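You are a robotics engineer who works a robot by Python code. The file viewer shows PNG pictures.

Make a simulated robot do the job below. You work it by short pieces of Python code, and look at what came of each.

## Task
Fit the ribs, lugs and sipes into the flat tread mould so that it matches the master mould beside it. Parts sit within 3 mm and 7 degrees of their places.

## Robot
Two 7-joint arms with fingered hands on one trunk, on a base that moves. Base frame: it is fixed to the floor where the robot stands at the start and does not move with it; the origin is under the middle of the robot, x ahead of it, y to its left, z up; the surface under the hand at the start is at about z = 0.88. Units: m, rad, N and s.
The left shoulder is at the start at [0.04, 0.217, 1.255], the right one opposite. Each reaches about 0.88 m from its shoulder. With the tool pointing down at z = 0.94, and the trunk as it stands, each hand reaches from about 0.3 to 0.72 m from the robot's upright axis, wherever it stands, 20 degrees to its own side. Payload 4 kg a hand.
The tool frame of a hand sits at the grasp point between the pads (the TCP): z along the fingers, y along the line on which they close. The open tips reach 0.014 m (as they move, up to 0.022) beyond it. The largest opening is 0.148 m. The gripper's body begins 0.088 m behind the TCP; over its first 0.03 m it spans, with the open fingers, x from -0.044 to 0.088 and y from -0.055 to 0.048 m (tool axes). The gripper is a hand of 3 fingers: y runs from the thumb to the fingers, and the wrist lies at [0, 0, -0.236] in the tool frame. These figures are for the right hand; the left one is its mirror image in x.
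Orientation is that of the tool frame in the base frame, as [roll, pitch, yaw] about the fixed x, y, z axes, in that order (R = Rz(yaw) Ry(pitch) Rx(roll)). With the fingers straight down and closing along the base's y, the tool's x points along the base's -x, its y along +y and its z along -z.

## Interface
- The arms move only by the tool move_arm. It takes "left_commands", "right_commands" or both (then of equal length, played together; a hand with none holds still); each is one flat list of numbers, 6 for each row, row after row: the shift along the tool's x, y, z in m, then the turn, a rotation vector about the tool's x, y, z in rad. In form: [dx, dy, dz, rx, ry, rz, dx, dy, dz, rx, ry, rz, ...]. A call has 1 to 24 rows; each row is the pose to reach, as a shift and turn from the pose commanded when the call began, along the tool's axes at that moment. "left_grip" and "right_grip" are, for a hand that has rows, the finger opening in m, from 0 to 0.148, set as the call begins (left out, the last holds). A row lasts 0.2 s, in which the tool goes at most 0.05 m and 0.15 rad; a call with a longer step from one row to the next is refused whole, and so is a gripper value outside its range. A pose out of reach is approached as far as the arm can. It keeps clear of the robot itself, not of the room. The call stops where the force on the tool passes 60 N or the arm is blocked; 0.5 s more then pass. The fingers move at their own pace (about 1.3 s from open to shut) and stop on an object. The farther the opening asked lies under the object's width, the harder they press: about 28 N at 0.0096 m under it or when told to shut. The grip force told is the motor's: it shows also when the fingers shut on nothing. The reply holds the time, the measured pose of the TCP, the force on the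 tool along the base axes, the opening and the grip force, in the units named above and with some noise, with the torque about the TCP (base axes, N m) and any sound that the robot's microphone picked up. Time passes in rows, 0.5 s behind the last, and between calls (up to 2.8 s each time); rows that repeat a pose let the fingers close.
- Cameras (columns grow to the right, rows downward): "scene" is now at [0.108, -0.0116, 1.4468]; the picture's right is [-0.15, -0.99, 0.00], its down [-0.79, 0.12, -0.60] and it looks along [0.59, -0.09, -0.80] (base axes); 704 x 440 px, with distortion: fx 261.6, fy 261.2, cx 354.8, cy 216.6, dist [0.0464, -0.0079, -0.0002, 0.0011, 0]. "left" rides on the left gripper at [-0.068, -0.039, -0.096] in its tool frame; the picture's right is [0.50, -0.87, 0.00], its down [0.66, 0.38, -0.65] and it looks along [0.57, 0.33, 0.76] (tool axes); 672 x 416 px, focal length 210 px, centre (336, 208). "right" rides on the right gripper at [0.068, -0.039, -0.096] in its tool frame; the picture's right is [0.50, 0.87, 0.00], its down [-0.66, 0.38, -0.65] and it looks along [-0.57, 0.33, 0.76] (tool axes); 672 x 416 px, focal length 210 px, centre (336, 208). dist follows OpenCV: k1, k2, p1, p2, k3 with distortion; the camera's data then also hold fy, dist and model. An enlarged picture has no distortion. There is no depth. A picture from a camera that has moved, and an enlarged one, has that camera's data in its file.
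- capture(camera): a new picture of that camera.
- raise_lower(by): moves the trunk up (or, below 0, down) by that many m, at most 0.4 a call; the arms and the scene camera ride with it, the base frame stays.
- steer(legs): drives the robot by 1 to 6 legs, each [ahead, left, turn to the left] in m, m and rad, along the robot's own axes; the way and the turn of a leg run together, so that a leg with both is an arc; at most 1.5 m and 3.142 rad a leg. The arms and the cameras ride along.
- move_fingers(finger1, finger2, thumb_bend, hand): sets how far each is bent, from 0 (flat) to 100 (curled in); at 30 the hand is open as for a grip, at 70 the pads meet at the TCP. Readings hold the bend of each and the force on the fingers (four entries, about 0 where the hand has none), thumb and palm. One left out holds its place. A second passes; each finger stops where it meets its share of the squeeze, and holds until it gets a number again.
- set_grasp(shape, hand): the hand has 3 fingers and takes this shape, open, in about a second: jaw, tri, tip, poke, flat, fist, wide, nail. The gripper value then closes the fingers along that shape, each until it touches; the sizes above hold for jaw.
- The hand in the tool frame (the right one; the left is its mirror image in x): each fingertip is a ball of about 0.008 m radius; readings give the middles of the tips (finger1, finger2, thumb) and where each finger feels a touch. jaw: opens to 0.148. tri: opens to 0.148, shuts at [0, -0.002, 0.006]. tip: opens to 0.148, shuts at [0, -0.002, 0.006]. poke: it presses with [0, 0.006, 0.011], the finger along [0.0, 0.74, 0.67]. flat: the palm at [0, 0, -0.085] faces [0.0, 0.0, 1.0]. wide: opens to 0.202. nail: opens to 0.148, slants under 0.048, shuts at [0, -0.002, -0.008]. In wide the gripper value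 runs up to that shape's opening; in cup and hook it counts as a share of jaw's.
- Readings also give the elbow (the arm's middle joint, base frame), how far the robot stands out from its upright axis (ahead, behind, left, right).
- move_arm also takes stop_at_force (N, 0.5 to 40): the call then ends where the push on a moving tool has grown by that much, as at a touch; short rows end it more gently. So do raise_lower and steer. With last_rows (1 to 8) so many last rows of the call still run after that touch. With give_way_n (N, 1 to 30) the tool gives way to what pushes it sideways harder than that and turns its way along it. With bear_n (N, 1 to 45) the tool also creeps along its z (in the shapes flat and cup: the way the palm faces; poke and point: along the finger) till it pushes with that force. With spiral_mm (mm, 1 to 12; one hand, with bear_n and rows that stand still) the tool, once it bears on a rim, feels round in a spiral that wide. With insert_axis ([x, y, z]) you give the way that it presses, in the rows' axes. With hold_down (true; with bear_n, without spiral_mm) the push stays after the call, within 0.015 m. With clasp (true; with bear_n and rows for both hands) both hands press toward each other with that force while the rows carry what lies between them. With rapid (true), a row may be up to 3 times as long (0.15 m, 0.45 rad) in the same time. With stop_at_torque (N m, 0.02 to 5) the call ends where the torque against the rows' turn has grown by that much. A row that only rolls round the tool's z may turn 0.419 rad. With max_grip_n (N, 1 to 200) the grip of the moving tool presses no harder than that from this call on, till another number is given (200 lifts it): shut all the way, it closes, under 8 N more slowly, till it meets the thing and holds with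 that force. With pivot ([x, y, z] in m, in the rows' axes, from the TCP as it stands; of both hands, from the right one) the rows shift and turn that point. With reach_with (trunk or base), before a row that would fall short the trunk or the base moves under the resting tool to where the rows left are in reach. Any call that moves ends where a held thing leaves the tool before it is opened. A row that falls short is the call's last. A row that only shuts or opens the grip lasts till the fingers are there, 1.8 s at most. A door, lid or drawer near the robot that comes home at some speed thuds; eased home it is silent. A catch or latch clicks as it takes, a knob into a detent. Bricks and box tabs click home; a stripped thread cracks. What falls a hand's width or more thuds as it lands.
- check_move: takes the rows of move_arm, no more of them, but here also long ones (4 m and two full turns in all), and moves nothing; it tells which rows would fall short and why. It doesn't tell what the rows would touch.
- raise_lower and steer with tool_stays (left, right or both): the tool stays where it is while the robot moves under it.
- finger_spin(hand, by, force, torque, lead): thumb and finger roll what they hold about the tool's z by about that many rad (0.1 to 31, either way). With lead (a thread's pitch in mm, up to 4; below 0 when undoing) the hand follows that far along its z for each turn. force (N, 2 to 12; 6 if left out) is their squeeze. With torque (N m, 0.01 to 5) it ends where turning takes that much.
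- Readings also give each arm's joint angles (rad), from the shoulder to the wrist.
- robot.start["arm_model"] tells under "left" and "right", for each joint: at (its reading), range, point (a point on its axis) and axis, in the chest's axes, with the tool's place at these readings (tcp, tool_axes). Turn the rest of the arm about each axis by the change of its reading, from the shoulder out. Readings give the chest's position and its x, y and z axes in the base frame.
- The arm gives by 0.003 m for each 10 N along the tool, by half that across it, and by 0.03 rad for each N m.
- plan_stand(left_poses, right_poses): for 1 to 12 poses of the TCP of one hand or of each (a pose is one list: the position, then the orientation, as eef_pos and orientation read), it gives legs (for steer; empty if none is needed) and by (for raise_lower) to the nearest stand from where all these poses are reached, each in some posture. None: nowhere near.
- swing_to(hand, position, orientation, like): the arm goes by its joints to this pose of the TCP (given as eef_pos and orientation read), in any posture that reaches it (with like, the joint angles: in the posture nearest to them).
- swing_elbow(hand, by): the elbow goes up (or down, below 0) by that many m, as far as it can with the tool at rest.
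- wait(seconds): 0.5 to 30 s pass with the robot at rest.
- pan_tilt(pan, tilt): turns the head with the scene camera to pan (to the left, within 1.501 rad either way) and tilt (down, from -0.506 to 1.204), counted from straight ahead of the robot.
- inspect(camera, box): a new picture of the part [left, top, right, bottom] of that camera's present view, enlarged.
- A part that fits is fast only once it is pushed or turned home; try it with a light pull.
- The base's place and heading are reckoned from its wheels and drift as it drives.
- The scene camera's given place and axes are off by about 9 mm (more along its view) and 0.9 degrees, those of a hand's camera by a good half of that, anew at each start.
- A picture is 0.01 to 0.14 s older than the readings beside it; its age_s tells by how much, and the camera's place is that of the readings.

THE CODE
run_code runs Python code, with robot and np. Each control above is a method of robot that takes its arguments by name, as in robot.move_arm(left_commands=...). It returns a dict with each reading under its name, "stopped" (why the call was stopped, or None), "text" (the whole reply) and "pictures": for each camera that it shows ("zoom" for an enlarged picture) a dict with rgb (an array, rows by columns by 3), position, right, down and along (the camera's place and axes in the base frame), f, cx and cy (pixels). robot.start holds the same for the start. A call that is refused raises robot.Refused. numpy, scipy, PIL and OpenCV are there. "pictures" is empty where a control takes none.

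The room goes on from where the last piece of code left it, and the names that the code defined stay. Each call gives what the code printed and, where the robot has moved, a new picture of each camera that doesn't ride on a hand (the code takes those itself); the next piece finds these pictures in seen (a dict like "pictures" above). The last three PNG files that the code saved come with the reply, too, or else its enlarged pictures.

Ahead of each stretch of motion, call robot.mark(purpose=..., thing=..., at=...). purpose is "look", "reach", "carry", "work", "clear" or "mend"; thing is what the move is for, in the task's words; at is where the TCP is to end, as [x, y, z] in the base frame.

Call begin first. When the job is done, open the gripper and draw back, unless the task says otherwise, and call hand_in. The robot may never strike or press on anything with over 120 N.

Request:
begin()

```text
The code runs in /workdir/runs/start0.
t: 0.0
left_eef_pos: [0.5728, 0.2899, 1.1246]
left_orientation: [3.141, -0.001, 3.141]
left_wrist_force: [0.2, 0.8, -0.6]
left_wrist_torque: [0.02, -0.04, 0.02]
left_width: 0.1479
left_grip_force: 0.1
left_shape: jaw
left_bend: [30.0, 30.0, 30.0]
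left_finger forces: [0.0, 0.0, 0.1, 0.0, 0.0, 0.1]
left_fingertips: [[-0.0711, 0.042, 0.0055], [0.0708, 0.0409, 0.0059], [-0.0006, -0.0822, 0.0065]]
left_joint angles: [1.854, 0.702, -1.716, 1.346, -2.051, 2.03, -1.613]
left_elbow: [0.3268, 0.4288, 1.3353]
right_eef_pos: [0.361, -0.1299, 1.1913]
right_orientation: [3.139, -0.001, 3.141]
right_wrist_force: [0.6, -0.2, 0.0]
right_wrist_torque: [0.03, 0.0, -0.02]
right_width: 0.148
right_grip_force: 0.0
right_shape: jaw
right_bend: [30.0, 30.0, 30.0]
right_finger forces: [0.0, 0.0, 0.1, 0.1, 0.0, 0.0]
right_fingertips: [[0.0717, 0.041, 0.0063], [-0.0707, 0.0411, 0.0058], [-0.0005, -0.0822, 0.006]]
right_joint angles: [1.841, 0.595, -1.271, 2.142, -1.958, 2.285, 2.377]
right_elbow: [0.3418, -0.3988, 1.3482]
trunk travel left (down, up): [-0.425, 0.081]
robot x, y, heading: [-0.0002, -0.0006, 0.001]
stands out: [0.668, 0.276, 0.502, 0.468]
chest position: [0.0061, 0.0005, 1.2547]
chest axes: [[1.0, 0.0, -0.0047], [0.0, 1.0, -0.0004], [0.0047, 0.0004, 1.0]]
head pan, tilt: [-0.15, 0.922]
at 0 s; pictures: scene
```

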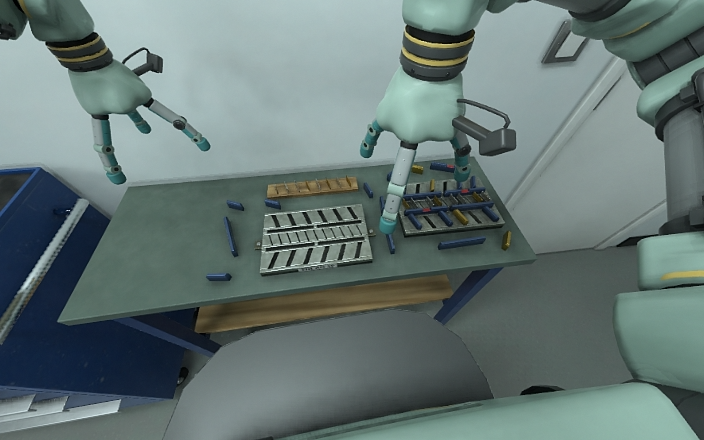

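```python
from PIL import Image
import cv2, os
print(robot.start.keys())
def save(p,name):
    Image.fromarray(np.asarray(p['rgb']).astype(np.uint8)).save(name)
def camdata(p): return {k:v for k,v in p.items() if k!='rgb'}
print(camdata(robot.start['pictures']['scene']))
z1=robot.inspect(camera='scene',box=[240,165,390,285])['pictures']['zoom']
z2=robot.inspect(camera='scene',box=[380,150,530,262])['pictures']['zoom']
z3=robot.inspect(camera='scene',box=[180,180,320,300])['pictures']['zoom']
for z in (z1,z2,z3): print(z['rgb'].shape,camdata(z))
```

```text
dict_keys(['stopped', 'text', 't', 'left_eef_pos', 'left_orientation', 'left_wrist_force', 'left_wrist_torque', 'left_width', 'left_grip_force', 'left_shape', 'left_bend', 'left_finger forces', 'left_fingertips', 'left_joint angles', 'left_elbow', 'right_eef_pos', 'right_orientation', 'right_wrist_force', 'right_wrist_torque', 'right_width', 'right_grip_force', 'right_shape', 'right_bend', 'right_finger forces', 'right_fingertips', 'right_joint angles', 'right_elbow', 'trunk travel left (down, up)', 'robot x, y, heading', 'stands out', 'chest position', 'chest axes', 'head pan, tilt', 'pictures', 'arm_model'])
{'position': array([ 0.108 , -0.0116,  1.4468]), 'right': array([-0.149 , -0.9888,  0.0011]), 'down': array([-0.7901,  0.1184, -0.6015]), 'along': array([ 0.5946, -0.0905, -0.7989]), 'f': 261.6, 'cx': 354.8, 'cy': 216.6, 'fy': 261.2, 'dist': array([ 0.0464, -0.0079, -0.0002,  0.0011,  0.    ]), 'model': 'radial', 'age_s': 0.039}
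(442, 704, 3) {'position': array([ 0.108 , -0.0116,  1.4468]), 'right': array([-0.149 , -0.9888,  0.0011]), 'down': array([-0.7901,  0.1184, -0.6015]), 'along': array([ 0.5946, -0.0905, -0.7989]), 'f': 964.5, 'cx': 497.3, 'cy': 190.0, 'age_s': 0.039}
(442, 704, 3) {'position': array([ 0.108 , -0.0116,  1.4468]), 'right': array([-0.149 , -0.9888,  0.0011]), 'down': array([-0.7901,  0.1184, -0.6015]), 'along': array([ 0.5946, -0.0905, -0.7989]), 'f': 1032.9, 'cx': -36.4, 'cy': 262.4, 'age_s': 0.039}
(442, 704, 3) {'position': array([ 0.108 , -0.0116,  1.4468]), 'right': array([-0.149 , -0.9888,  0.0011]), 'down': array([-0.7901,  0.1184, -0.6015]), 'along': array([ 0.5946, -0.0905, -0.7989]), 'f': 965.1, 'cx': 733.1, 'cy': 134.8, 'age_s': 0.039}
at 0 s; pictures: 002_zoom.png, 003_zoom.png, 004_zoom.png
```

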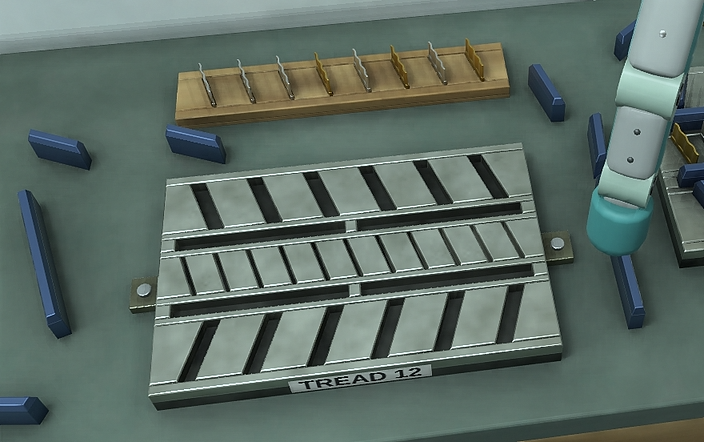

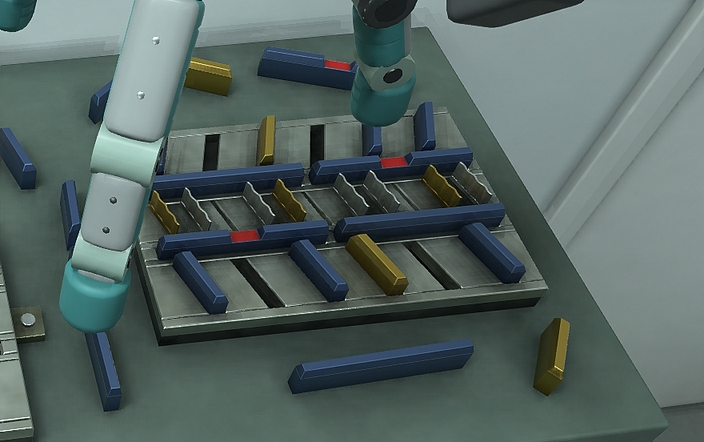

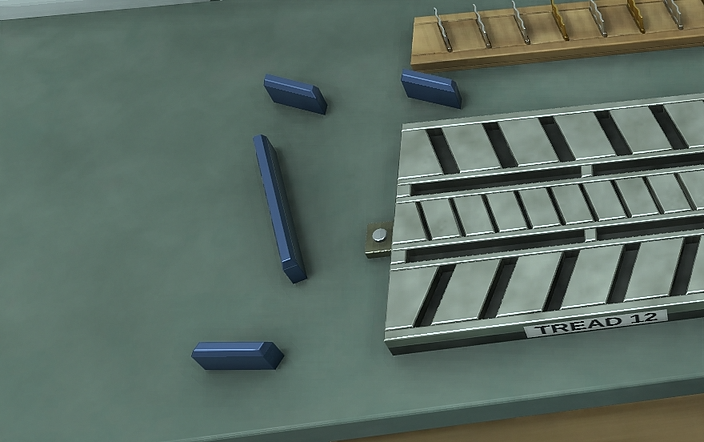

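```python
cR=robot.capture(camera='right')['pictures']['right']
cL=robot.capture(camera='left')['pictures']['left']
print(camdata(cR));print(camdata(cL))
save(cR,'r0.png');save(cL,'l0.png')
print(robot.start['arm_model'])
```

```text
{'position': array([ 0.2929, -0.1679,  1.2883]), 'right': array([-0.4986,  0.8668,  0.001 ]), 'down': array([0.6568, 0.377 , 0.6531]), 'along': array([ 0.5657,  0.3263, -0.7572]), 'f': 209.8, 'cx': 336.0, 'cy': 208.0, 'age_s': 0.039}
{'position': array([0.6414, 0.2505, 1.2203]), 'right': array([-5.008e-01, -8.655e-01,  2.000e-04]), 'down': array([-0.6555,  0.3794,  0.653 ]), 'along': array([-0.5653,  0.3269, -0.7574]), 'f': 209.8, 'cx': 336.0, 'cy': 208.0, 'age_s': 0.041}
{'left': {'at': [1.85319, 0.70232, -1.71618, 1.34513, -2.05059, 2.03069, -1.61338], 'range': [[-1.15192, 2.96706], [-0.40143, 2.56563], [-2.56563, 2.56563], [0.03491, 2.51327], [-2.86234, 2.86234], [-2.86234, 2.86234], [-3.00197, 3.00197]], 'point': [[0.0341, 0.1458, 0.0011], [0.0341, 0.216, 0.0011], [0.1143, 0.2868, 0.0248], [0.3212, 0.4292, 0.0814], [0.4095, 0.4006, 0.0954], [0.5608, 0.2888, 0.1122], [0.5613, 0.2888, 0.0572]], 'axis': [[0.0, -1.0, -0.0004], [-0.2832, -0.0004, 0.9591], [-0.7321, -0.6458, -0.2165], [0.1905, 0.1111, -0.9754], [-0.8012, 0.5917, -0.0891], [-0.0411, 0.8649, 0.5003], [-0.0084, -0.0005, 1.0]], 'slides': [False, False, False, False, False, False, False], 'tcp': [0.5628, 0.2889, -0.1235], 'tool_axes': [[-1.0, 0.0, -0.0084], [0.0, 1.0, 0.0005], [0.0084, 0.0005, -1.0]]}, 'right': {'at': [1.84202, 0.59603, -1.2699, 2.141, -1.95861, 2.28411, 2.37679], 'range': [[-1.15192, 2.96706], [-0.40143, 2.56563], [-2.56563, 2.56563], [0.03491, 2.51327], [-2.86234, 2.86234], [-2.86234, 2.86234], [-3.00197, 3.00197]], 'point': [[0.0341, -0.147, 0.0009], [0.0341, -0.2171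, 0.0009], [0.1214, -0.2786, 0.0256], [0.338, -0.3984, 0.0961], [0.3596, -0.3137, 0.1303], [0.3476, -0.1308, 0.176], [0.348, -0.1307, 0.121]], 'axis': [[0.0, -1.0, -0.0004], [0.2724, 0.0004, -0.9622], [0.7963, -0.5614, 0.2252], [-0.4203, -0.2457, 0.8735], [-0.0636, 0.9682, 0.2418], [-0.6198, 0.6017, -0.5038], [0.0076, 0.0018, -1.0]], 'slides': [False, False, False, False, False, False, False], 'tcp': [0.3494, -0.1304, -0.0597], 'tool_axes': [[-1.0, 0.002, -0.0076], [0.0019, 1.0, 0.0018], [0.0076, 0.0018, -1.0]]}}
at 0 s; pictures: r0.png, l0.png
```

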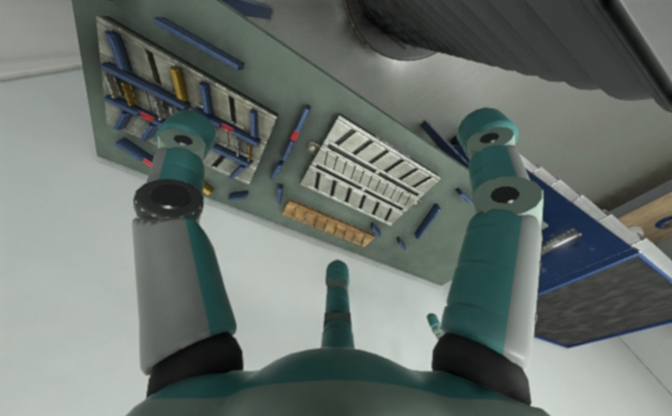

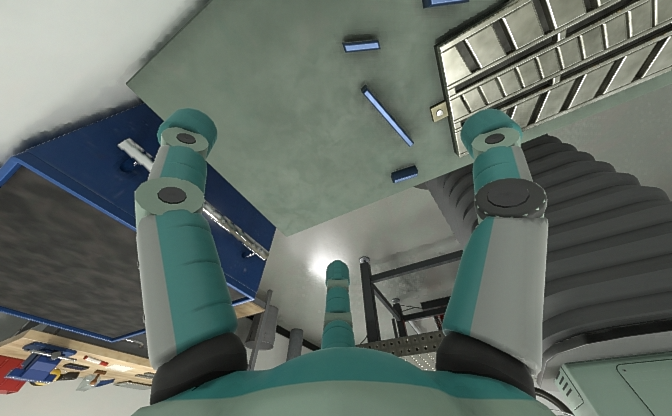

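```python
Z={}
def insp(cam,box,name=None):
    z=robot.inspect(camera=cam,box=box)['pictures']['zoom']
    if name: Z[name]=z
    return z
a=insp('scene',[395,155,512,229],'m1')
b=insp('right',[90,10,290,200],'rm')
c=insp('right',[240,90,450,260],'rw')
```

```text
at 0 s; pictures: 007_zoom.png, 008_zoom.png, 009_zoom.png
```

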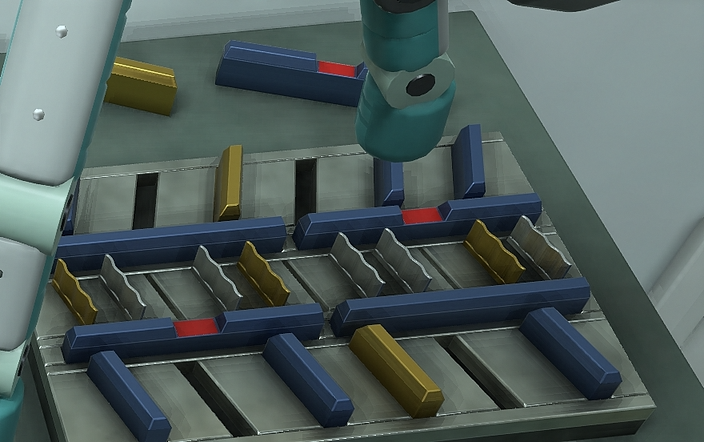

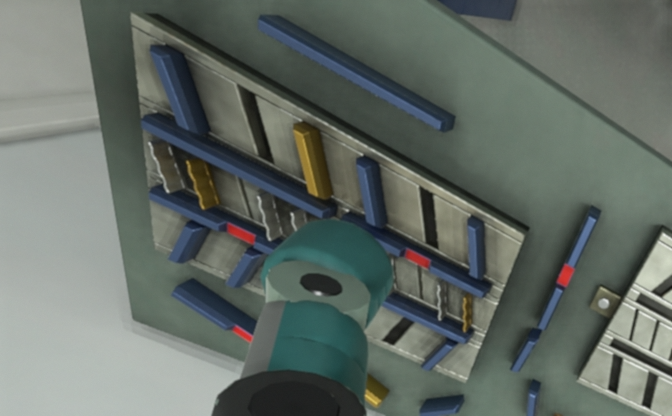

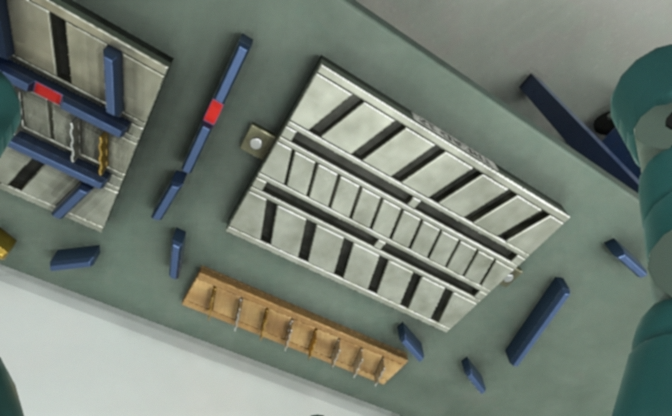

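```python
from scipy.spatial.transform import Rotation as Rot
def proj(c,P):
    P=np.asarray(P,float); d=P-np.asarray(c['position'])
    R=np.array([c['right'],c['down'],c['along']])
    q=d@R.T
    x=q[...,0]/q[...,2]; y=q[...,1]/q[...,2]
    if 'dist' in c and c['dist'] is not None:
        k1,k2,p1,p2,k3=c['dist']; r2=x*x+y*y
        s=1+k1*r2+k2*r2**2+k3*r2**3
        x,y=x*s+2*p1*x*y+p2*(r2+2*x*x), y*s+p1*(r2+2*y*y)+2*p2*x*y
    return np.stack([c['f']*x+c['cx'],c.get('fy',c['f'])*y+c['cy']],-1)
def ray(c,uv):
    uv=np.asarray(uv,float)
    x=(uv[...,0]-c['cx'])/c['f']; y=(uv[...,1]-c['cy'])/c.get('fy',c['f'])
    if 'dist' in c and c['dist'] is not None:
        k1,k2,p1,p2,k3=c['dist']; x0,y0=x.copy(),y.copy()
        for _ in range(20):
            r2=x*x+y*y; s=1+k1*r2+k2*r2**2+k3*r2**3
            x=(x0-(2*p1*x*y+p2*(r2+2*x*x)))/s; y=(y0-(p1*(r2+2*y*y)+2*p2*x*y))/s
    R=np.array([c['right'],c['down'],c['along']])
    d=np.stack([x,y,np.ones_like(x)],-1)@R
    return d/np.linalg.norm(d,axis=-1,keepdims=True)
def onz(c,uv,z):
    d=ray(c,uv); p=np.asarray(c['position'])
    t=(z-p[2])/d[...,2]
    return p+d*t[...,None]
def ortho(c,xr,yr,z,res=0.0005):
    # picture: up = +x, right = -y
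    xs=np.arange(xr[1],xr[0],-res); ys=np.arange(yr[1],yr[0],-res)
    X,Y=np.meshgrid(xs,ys,indexing='ij')
    uv=proj(c,np.stack([X,Y,np.full_like(X,z)],-1)).astype(np.float32)
    return cv2.remap(np.ascontiguousarray(c['rgb']).astype(np.uint8),uv[...,0],uv[...,1],cv2.INTER_CUBIC,borderMode=cv2.BORDER_CONSTANT)
def grid(im,xr,yr,res,step=0.05):
    im=im.copy()
    for x in np.arange(np.ceil(xr[0]/step)*step,xr[1],step):
        r=int(round((xr[1]-x)/res)); cv2.line(im,(0,r),(12,r),(255,255,0),1); cv2.putText(im,'%.2f'%x,(14,r+4),cv2.FONT_HERSHEY_SIMPLEX,0.4,(255,255,0),1)
    for y in np.arange(np.ceil(yr[0]/step)*step,yr[1],step):
        c=int(round((yr[1]-y)/res)); cv2.line(im,(c,0),(c,12),(255,255,0),1); cv2.putText(im,'%.2f'%y,(c-16,24),cv2.FONT_HERSHEY_SIMPLEX,0.4,(255,255,0),1)
    return im
def mosaic(cs,xr,yr,z,res=0.0005):
    out=None
    for c in cs:
        o=ortho(c,xr,yr,z,res)
        if out is None: out=o
        else:
            m=ortho({**c,'rgb':np.full_like(c['rgb'],255)},xr,yr,z,res)[...,0]>250
            m=cv2.erode(m.astype(np.uint8),np.ones((3,3)))>0
            out[m]=o[m]
    return out
tiles=[]
for x0 in (190,300,410):
    for y0 in (150,215):
        tiles.append(insp('scene',[x0,y0,x0+118,y0+74]))
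S0=robot.start['pictures']['scene']
xr=(0.3,0.72);yr=(-0.56,0.32)
im=grid(mosaic([S0]+tiles,xr,yr,0.89,0.0006),xr,yr,0.0006)
Image.fromarray(im).save('top.png')
im=grid(mosaic([cR,Z['rm'],Z['rw']],xr,yr,0.89,0.0006),xr,yr,0.0006)
Image.fromarray(im).save('topR.png')
im=grid(mosaic([cL],xr,yr,0.89,0.0006),xr,yr,0.0006)
Image.fromarray(im).save('topL.png')
```

```text
at 0 s; pictures: top.png, topR.png, topL.png
```

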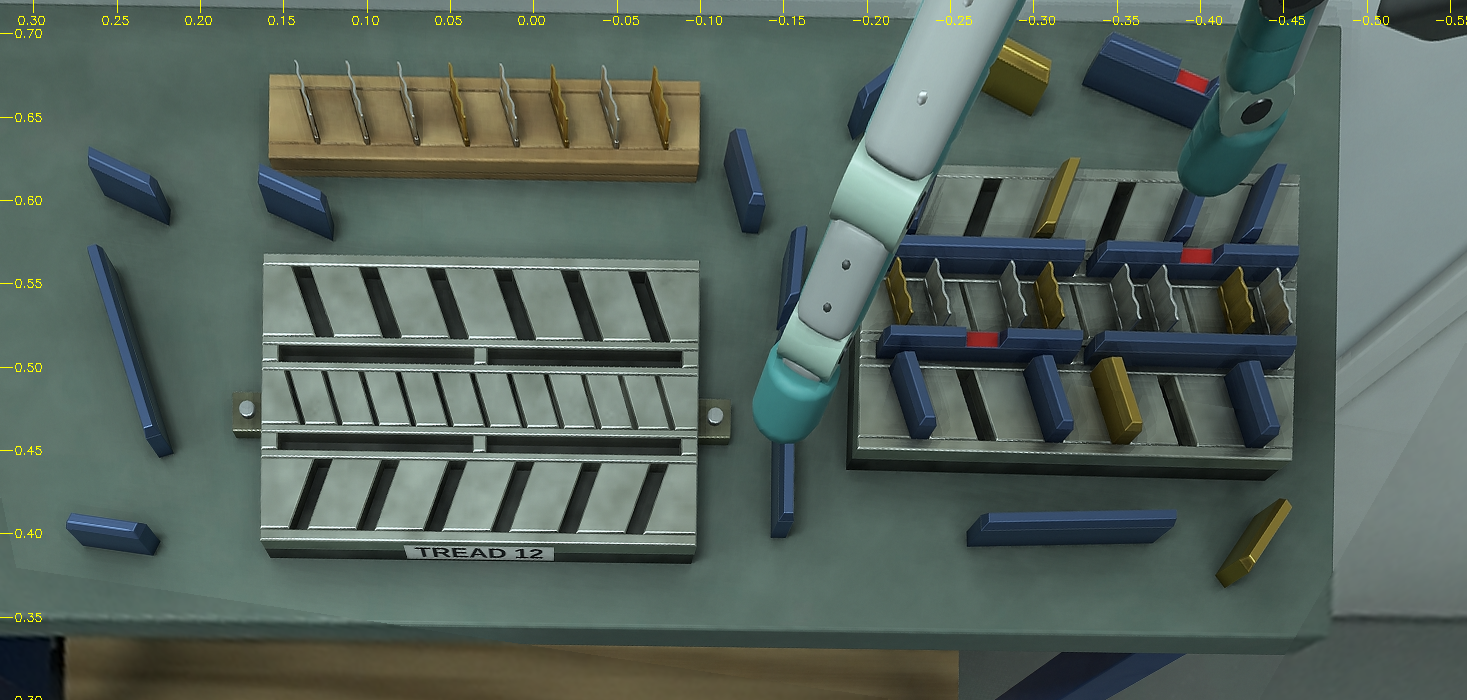

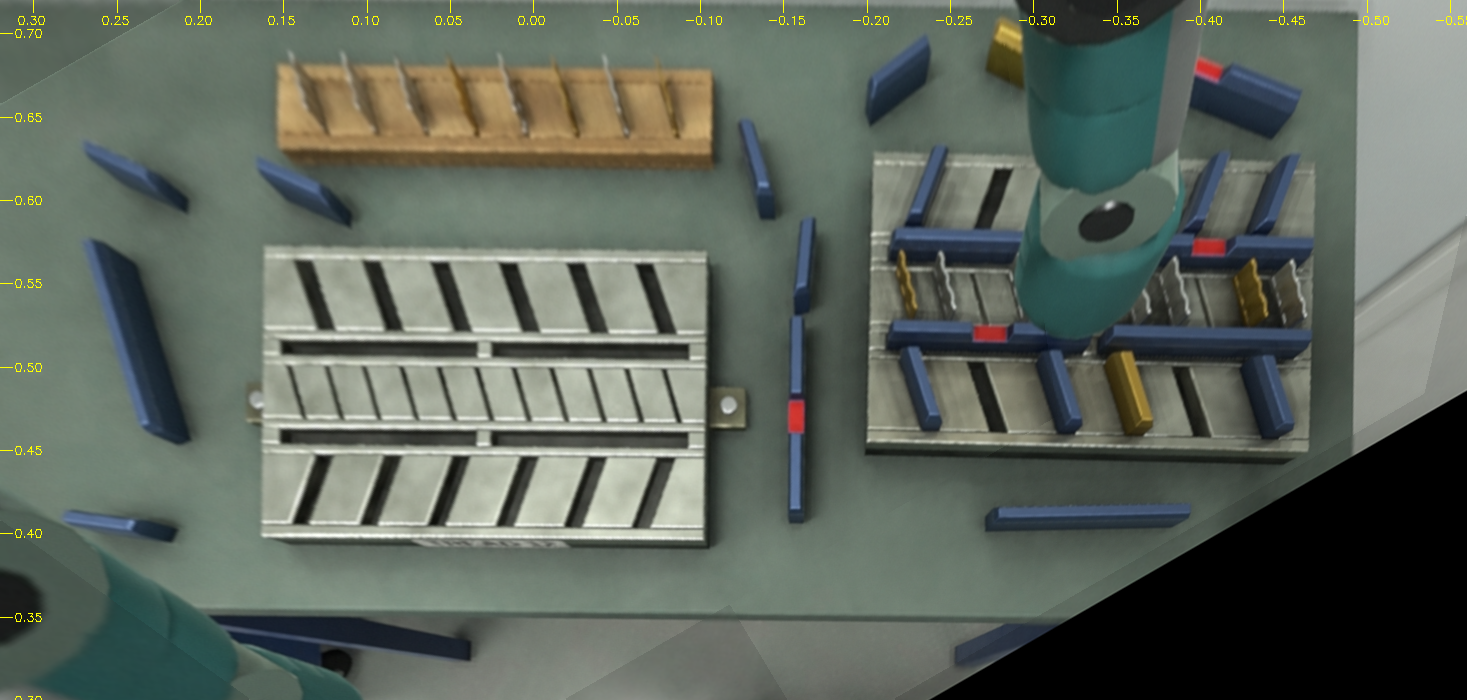

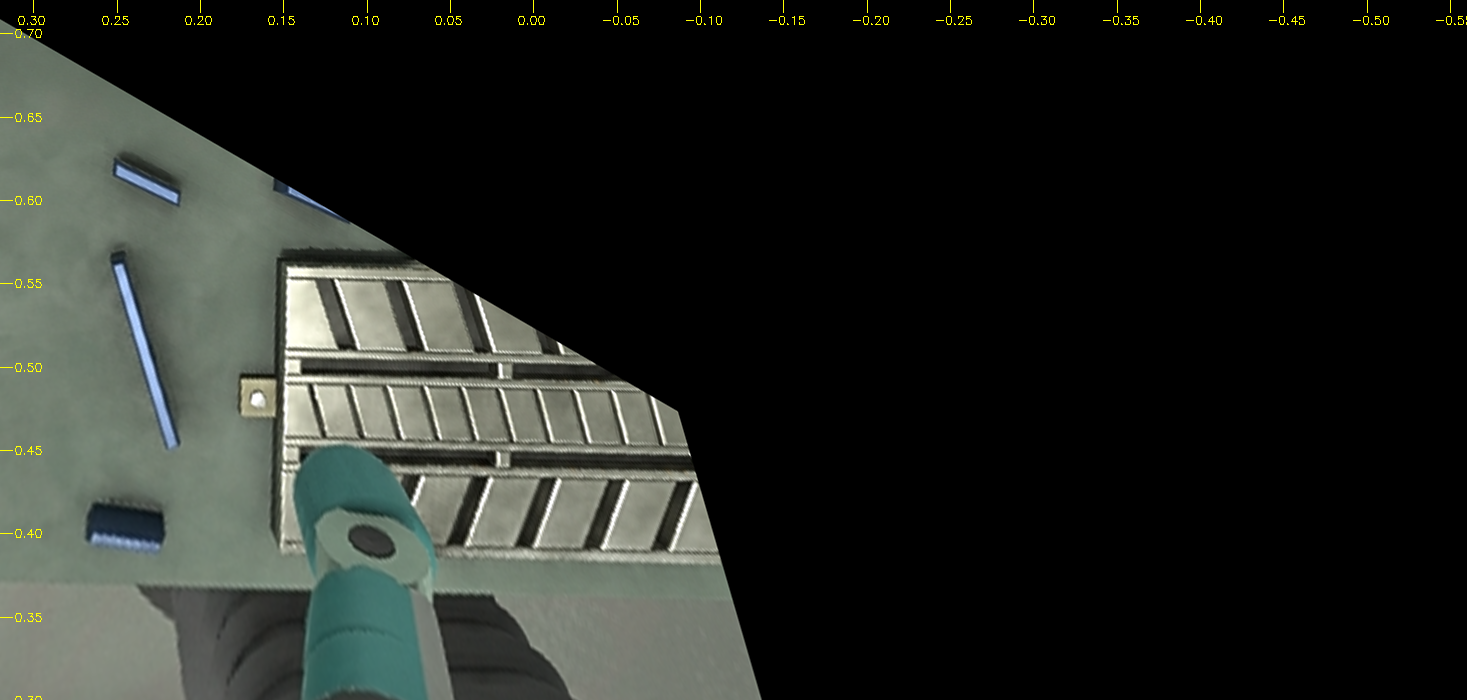

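```python
a=insp('scene',[255,165,372,238],'s_rack')
b=insp('left',[425,30,537,100],'l_m')
c=insp('left',[330,25,442,95],'l_lug')
```

```text
at 0 s; pictures: 016_zoom.png, 017_zoom.png, 018_zoom.png
```

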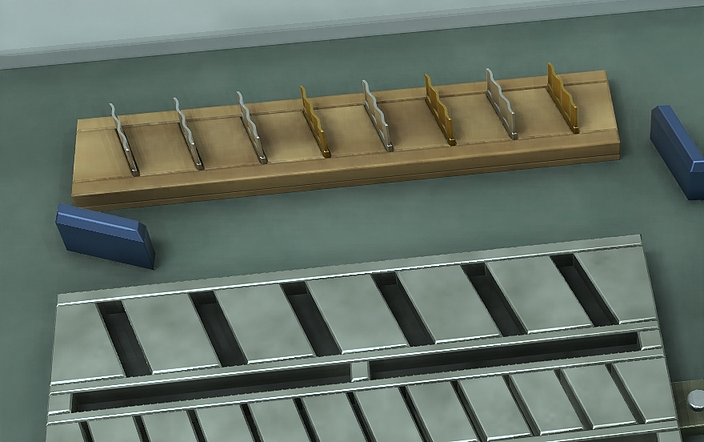

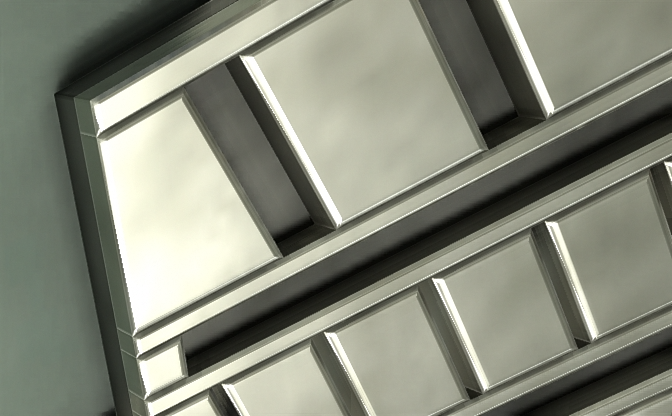

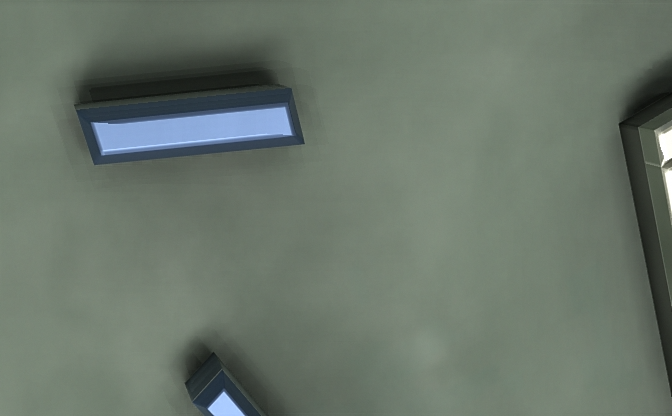

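```python
a=insp('scene',[190,220,307,293],'s_left')
b=insp('left',[345,78,465,190],'l_rib')
c=insp('scene',[415,195,532,268],'s_right')
```

```text
at 0 s; pictures: 019_zoom.png, 020_zoom.png, 021_zoom.png
```

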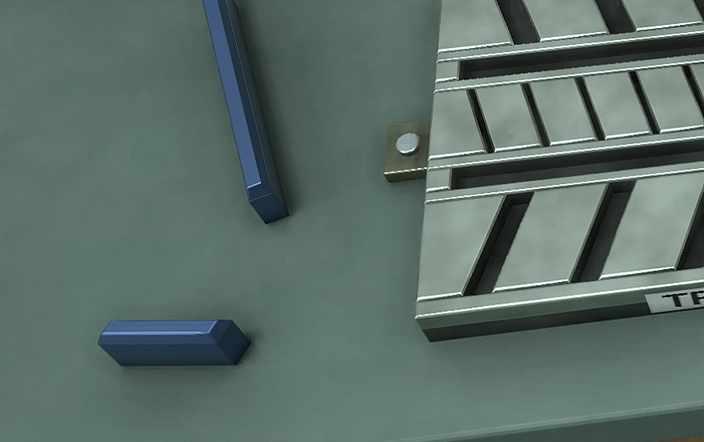

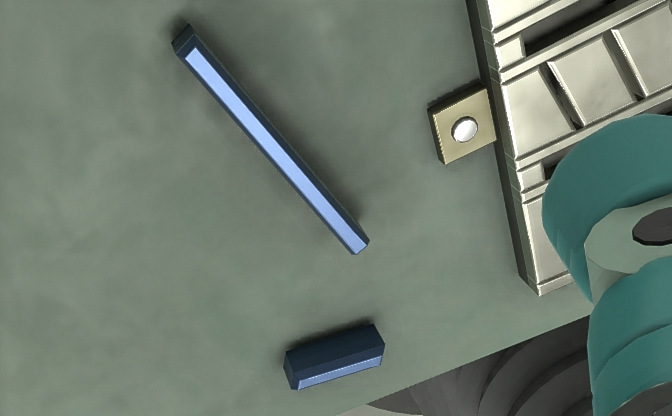

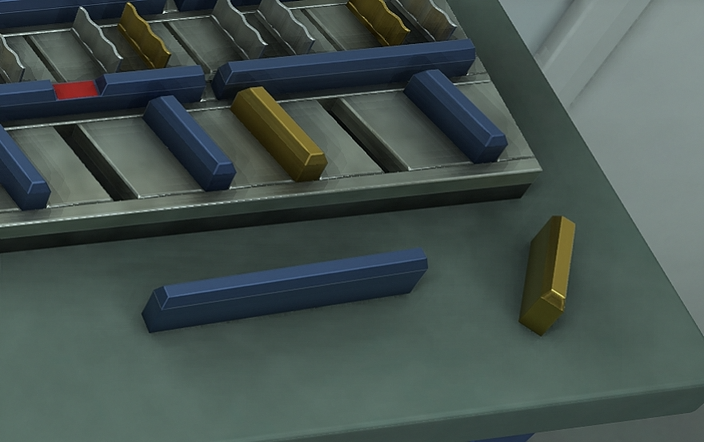

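```python
r=robot.capture(camera='left'); print(r.keys()); print(r['text'])
R0=np.array([[-1,0,0],[0,1,0],[0,0,-1.]])
def Rz(a): return Rot.from_euler('z',a).as_matrix()
def Ryaw(deg): return Rz(np.radians(deg))@R0
def eul(R): return Rot.from_matrix(R).as_euler('xyz')
def mat(e): return Rot.from_euler('xyz',e).as_matrix()
CMD={h:(np.array(robot.start[h+'_eef_pos']),mat(robot.start[h+'_orientation'])) for h in ('left','right')}
def rel(h,p,R,base=None):
    p0,Rc=base or CMD[h]
    return list(Rc.T@(np.asarray(p)-p0))+list(Rot.from_matrix(Rc.T@R).as_rotvec())
tests={'left':[((0.51,0.235,0.90),15),((0.51,0.085,0.91),90),((0.61,0.235,0.90),65),((0.40,0.245,0.90),85),((0.65,0.13,0.91),17),((0.65,0.04,0.91),17),((0.65,0.01,0.91),17)],
'right':[((0.47,-0.155,0.90),0),((0.51,-0.03,0.91),90),((0.66,-0.39,0.90),65),((0.675,-0.285,0.90),65),((0.66,-0.215,0.90),-35),((0.39,-0.425,0.9),-35),((0.40,-0.32,0.9),90),((0.65,-0.075,0.91),17),((0.65,0.01,0.91),17),((0.45,0.085,0.91),90)]}
for h in tests:
    for p,y in tests[h]:
        try:
            r=robot.check_move(**{h+'_commands':rel(h,np.array(p)+[0,0,0.06],Ryaw(y))+rel(h,p,Ryaw(y))})
            print(h,p,y,r['text'])
        except Exception as e: print(h,p,y,'ERR',e)
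```

```text
dict_keys(['stopped', 'text', 'taken', 'pictures'])
taken
left (0.51, 0.235, 0.9) 15 every row is in reach
left fingertips at the last pose, as now bent (base frame): [[0.567, 0.292, 0.895], [0.43, 0.255, 0.895], [0.531, 0.155, 0.895]]
left (0.51, 0.085, 0.91) 90 every row is in reach
left fingertips at the last pose, as now bent (base frame): [[0.468, 0.155, 0.905], [0.468, 0.013, 0.905], [0.591, 0.084, 0.905]]
left (0.61, 0.235, 0.9) 65 every row is in reach
left fingertips at the last pose, as now bent (base frame): [[0.602, 0.316, 0.895], [0.542, 0.187, 0.895], [0.684, 0.2, 0.895]]
left (0.4, 0.245, 0.9) 85 every row is in reach
left fingertips at the last pose, as now bent (base frame): [[0.365, 0.319, 0.895], [0.352, 0.177, 0.895], [0.481, 0.237, 0.895]]
left (0.65, 0.13, 0.91) 17 every row is in reach
left fingertips at the last pose, as now bent (base frame): [[0.705, 0.189, 0.906], [0.569, 0.148, 0.905], [0.673, 0.051, 0.906]]
left (0.65, 0.04, 0.91) 17 every row is in reach
left fingertips at the last pose, as now bent (base frame): [[0.705, 0.099, 0.905], [0.57, 0.058, 0.905], [0.673, -0.039, 0.906]]
left (0.65, 0.01, 0.91) 17 left hand would fall short: row 2 (row 2: the arm is stretched; short by 0.031 m and 0.0 rad; the last pose is in reach with the trunk moved by -0.05 m; with reach_with the robot looks for a place from which the rows are in reach)
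left fingertips at the last pose, as now bent (base frame): [[0.705, 0.069, 0.905], [0.57, 0.028, 0.905], [0.673, -0.069, 0.906]]
right (0.47, -0.155, 0.9) 0 every row is in reach
right fingertips at the last pose, as now bent (base frame): [[0.397, -0.114, 0.894], [0.539, -0.115, 0.894], [0.468, -0.238, 0.894]]
right (0.51, -0.03, 0.91) 90 every row is in reach
right fingertips at the last pose, as now bent (base frame): [[0.467, -0.101, 0.904], [0.467, 0.041, 0.904], [0.59, -0.031, 0.904]]
right (0.66, -0.39, 0.9) 65 right hand would fall short: row 2 (row 2: the arm is stretched; short by 0.039 m and 0.0 rad; the last pose is in reach with the trunk moved by -0.05 m; with reach_with the robot looks for a place from which the rows are in reach)
right fingertips at the last pose, as now bent (base frame): [[0.591, -0.438, 0.895], [0.651, -0.309, 0.895], [0.732, -0.426, 0.895]]
right (0.675, -0.285, 0.9) 65 every row is in reach
right fingertips at the last pose, as now bent (base frame): [[0.606, -0.333, 0.895], [0.666, -0.204, 0.894], [0.747, -0.321, 0.895]]
right (0.66, -0.215, 0.9) -35 every row is in reach
right fingertips at the last pose, as now bent (base frame): [[0.624, -0.141, 0.894], [0.74, -0.223, 0.895], [0.611, -0.283, 0.895]]
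right (0.39, -0.425, 0.9) -35 every row is in reach
right fingertips at the last pose, as now bent (base frame): [[0.353, -0.351, 0.895], [0.47, -0.433, 0.895], [0.341, -0.492, 0.895]]
right (0.4, -0.32, 0.9) 90 every row is in reach
right fingertips at the last pose, as now bent (base frame): [[0.357, -0.391, 0.895], [0.357, -0.249, 0.894], [0.48, -0.321, 0.895]]
right (0.65, -0.075, 0.91) 17 every row is in reach
right fingertips at the last pose, as now bent (base frame): [[0.568, -0.057, 0.904], [0.704, -0.016, 0.904], [0.672, -0.154, 0.904]]
right (0.65, 0.01, 0.91) 17 right hand would fall short: row 1, 2 (row 1: the arm is stretched; short by 0.007 m and 0.0 rad; no clear posture reaches the last pose from here; it does with the base 0.1 m ahead and 0.0 to the left; it does with the tool turned by [0.07, -0.244, 0.0] rad about the base axes; with reach_with the robot looks for a place from which the rows are in reach)
right fingertips at the last pose, as now bent (base frame): [[0.569, 0.028, 0.904], [0.704, 0.069, 0.904], [0.672, -0.069, 0.904]]
right (0.45, 0.085, 0.91) 90 every row is in reach
right fingertips at the last pose, as now bent (base frame): [[0.407, 0.014, 0.904], [0.408, 0.156, 0.904], [0.531, 0.084, 0.904]]
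at 0 s; pictures: scene
```

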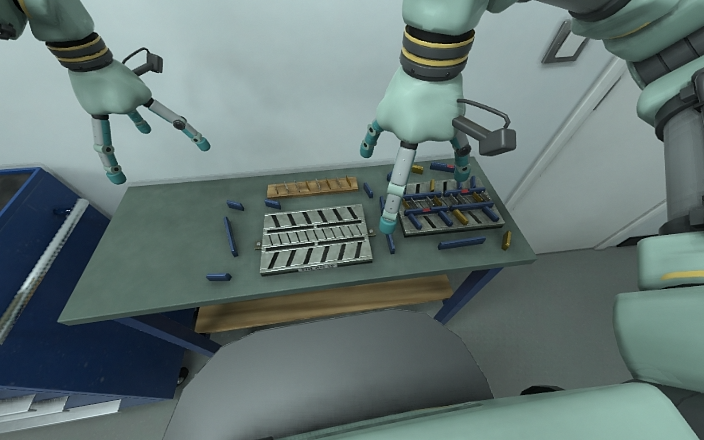

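```python
import pickle
def tile_for(c0,cam,P,zoom=6):
    uv=proj(c0,np.asarray(P)); H,W=c0['rgb'].shape[:2]
    w,h=W/zoom,H/zoom
    l=int(np.clip(uv[0]-w/2,0,W-w)); t=int(np.clip(uv[1]-h/2,0,H-h))
    return insp(cam,[l,t,int(l+np.ceil(w)),int(t+np.ceil(h))])
def cover(c0,cam,xr,yr,z,zoom=6):
    H,W=c0['rgb'].shape[:2]
    X,Y=np.meshgrid(np.linspace(*xr,40),np.linspace(*yr,40))
    P=np.stack([X,Y,np.full_like(X,z)],-1).reshape(-1,3)
    P=P[(P-c0['position'])@c0['along']>0.03]
    uv=proj(c0,P); ok=(uv[:,0]>0)&(uv[:,0]<W)&(uv[:,1]>0)&(uv[:,1]<H); uv=uv[ok]
    w,h=int(np.ceil(W/zoom)),int(np.ceil(H/zoom)); out=[]
    if len(uv)==0: return out
    for l in np.arange(uv[:,0].min()-3,uv[:,0].max(),w-6):
        for t in np.arange(uv[:,1].min()-3,uv[:,1].max(),h-6):
            if ((uv[:,0]>l)&(uv[:,0]<l+w)&(uv[:,1]>t)&(uv[:,1]<t+h)).any():
                l_=int(np.clip(l,0,W-w)); t_=int(np.clip(t,0,H-h))
                out.append(insp(cam,[l_,t_,l_+w,t_+h]))
    return out
import time
t0=time.time()
TL0=cover(cL,'left',(0.37,0.66),(-0.12,0.29),0.9)
TR0=cover(cR,'right',(0.35,0.73),(-0.5,0.29),0.9)
TS0=cover(S0,'scene',(0.34,0.74),(-0.5,0.3),0.9)
print(len(TL0),len(TR0),len(TS0),time.time()-t0)
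print(camdata(TL0[0]))
xr=(0.38,0.58);yr=(-0.12,0.18)
for n,T in (('S',TS0),('L',TL0),('R',TR0)):
    Image.fromarray(grid(mosaic(T,xr,yr,0.90,0.0002),xr,yr,0.0002,0.02)).save('o%s.png'%n)
```

```text
13 18 10 19.573434114456177
{'position': array([0.6414, 0.2505, 1.2203]), 'right': array([-5.008e-01, -8.655e-01,  2.000e-04]), 'down': array([-0.6555,  0.3794,  0.653 ]), 'along': array([-0.5653,  0.3269, -0.7574]), 'f': 1246.8, 'cx': 246.9, 'cy': 1236.1, 'age_s': 0.041}
at 0 s; pictures: oS.png, oL.png, oR.png
```

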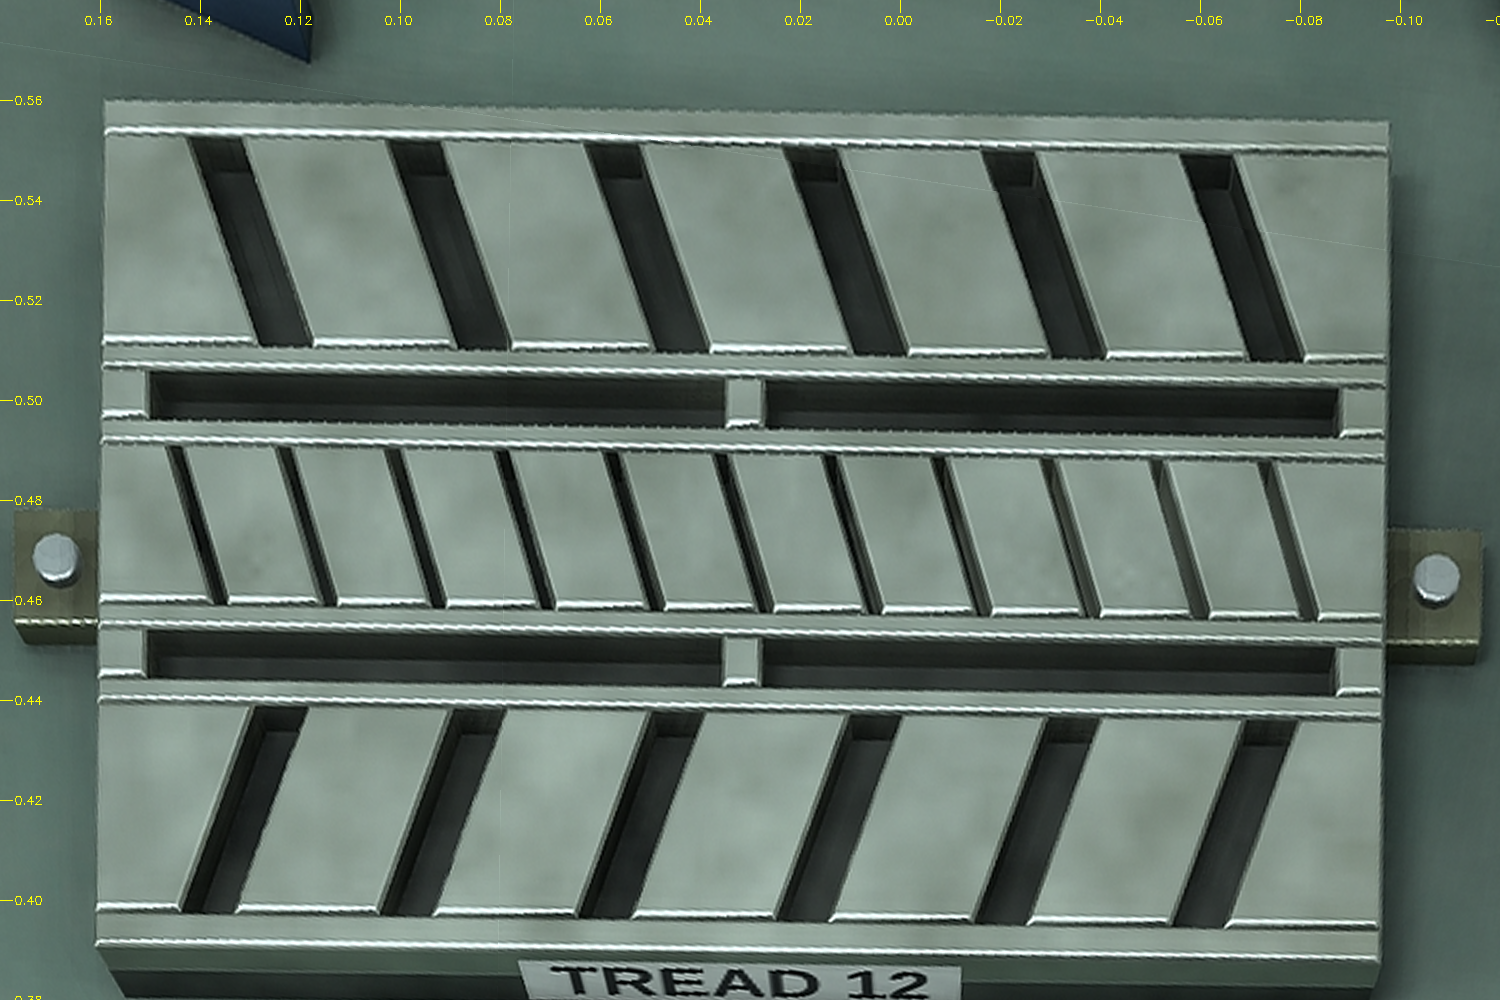

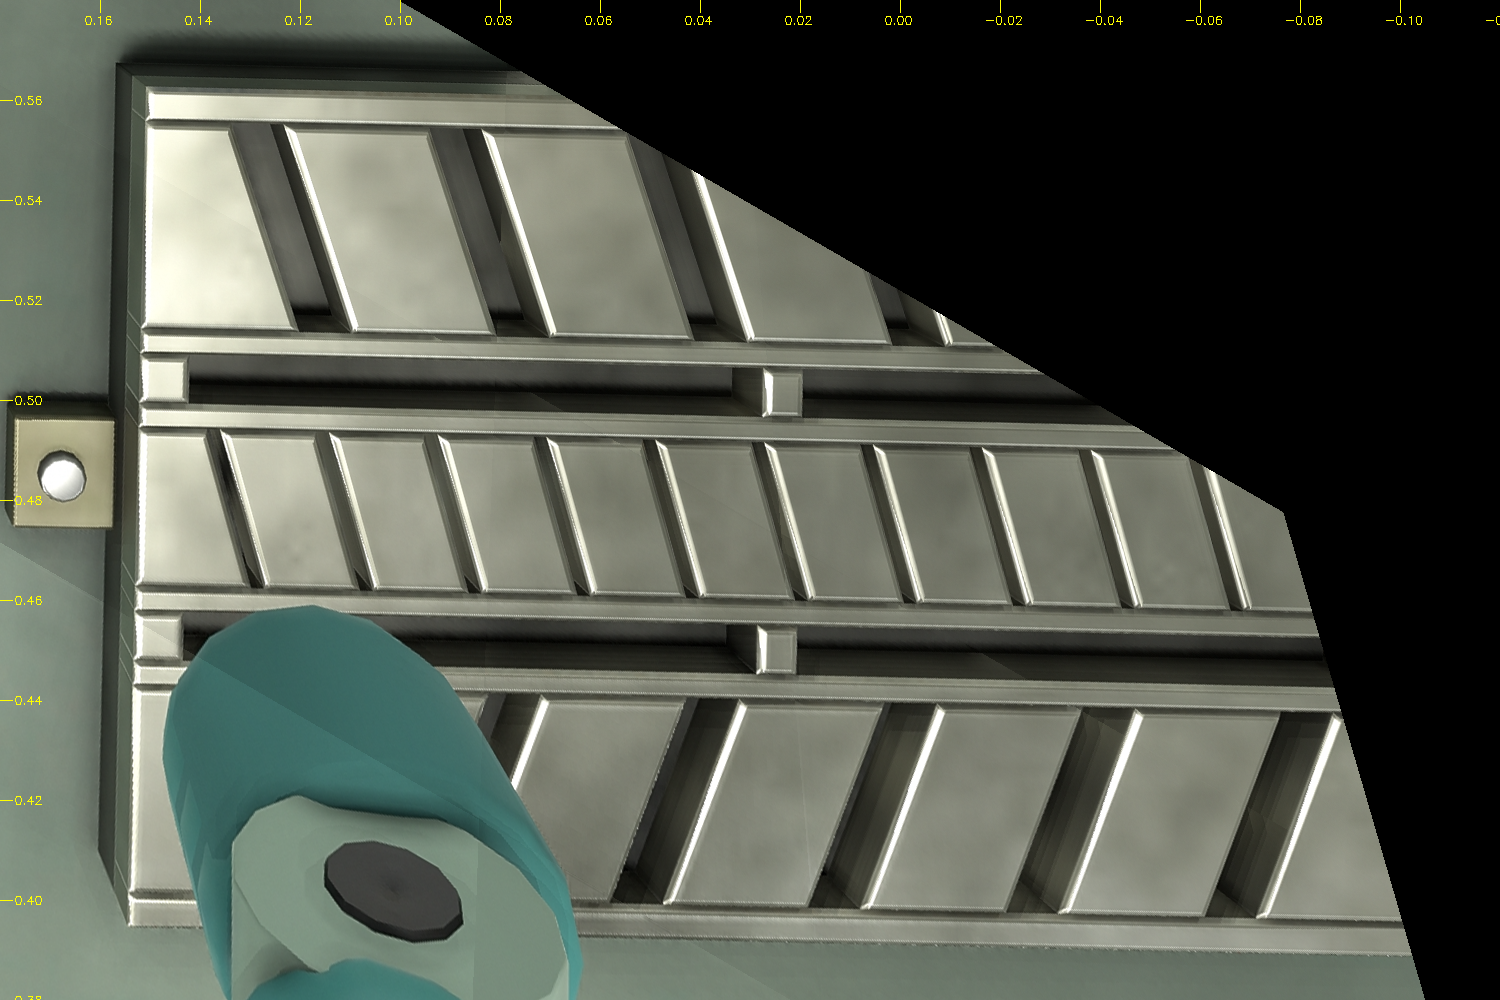

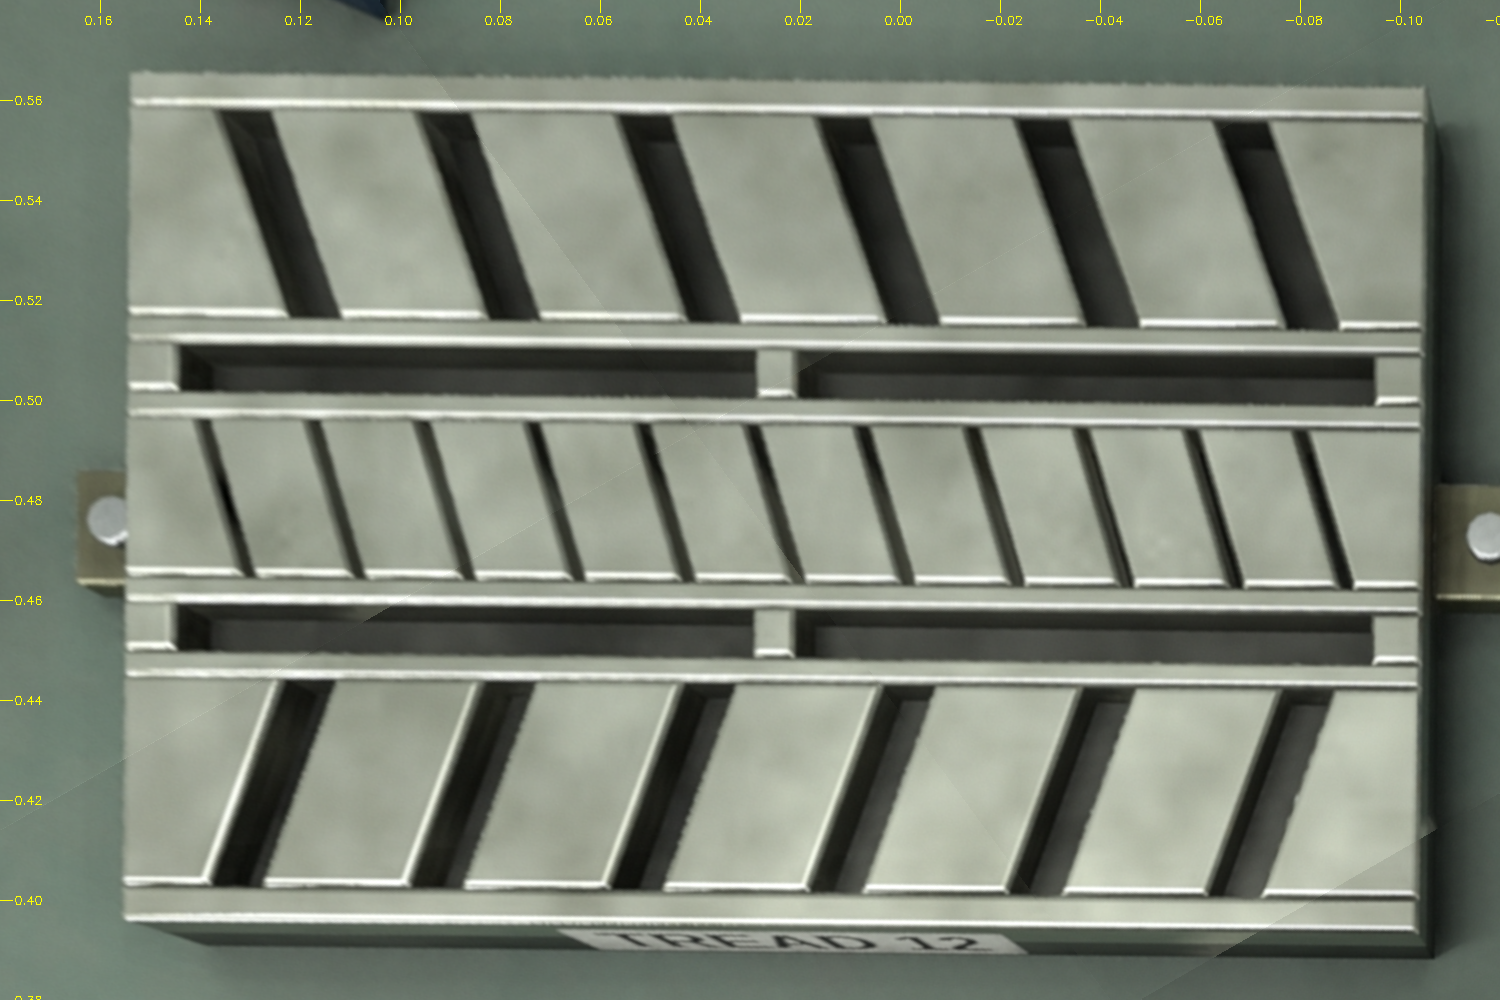

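```python
def patches(T,cents,z,half=0.035,res=0.0002,ncol=4):
    ims=[]
    for (x,y) in cents:
        xr=(x-half,x+half+1e-9); yr=(y-half,y+half+1e-9)
        im=mosaic(T,xr,yr,z,res)[:int(2*half/res),:int(2*half/res)]
        im=np.ascontiguousarray(im)
        im=(255*(im/255.)**0.7).astype(np.uint8)
        cv2.putText(im,'%.3f %.3f'%(x,y),(4,14),cv2.FONT_HERSHEY_SIMPLEX,0.5,(255,255,0),1)
        ims.append(im)
    while len(ims)%ncol: ims.append(np.zeros_like(ims[0]))
    return np.vstack([np.hstack(ims[i:i+ncol]) for i in range(0,len(ims),ncol)])
lugc=[(0.60,0.235),(0.595,0.138),(0.395,0.245),(0.605,-0.127),(0.55,-0.155),(0.655,-0.215),(0.665,-0.285),(0.39,-0.425)]
Image.fromarray(patches(TS0,lugc,0.90)).save('a.png')
Image.fromarray(patches(TL0,[(0.61,0.232),(0.605,0.135),(0.405,0.243),(0.555,0.245),(0.475,0.222)],0.90,res=0.00014,ncol=3)).save('b.png')
```

```text
at 0 s; pictures: a.png, b.png
```

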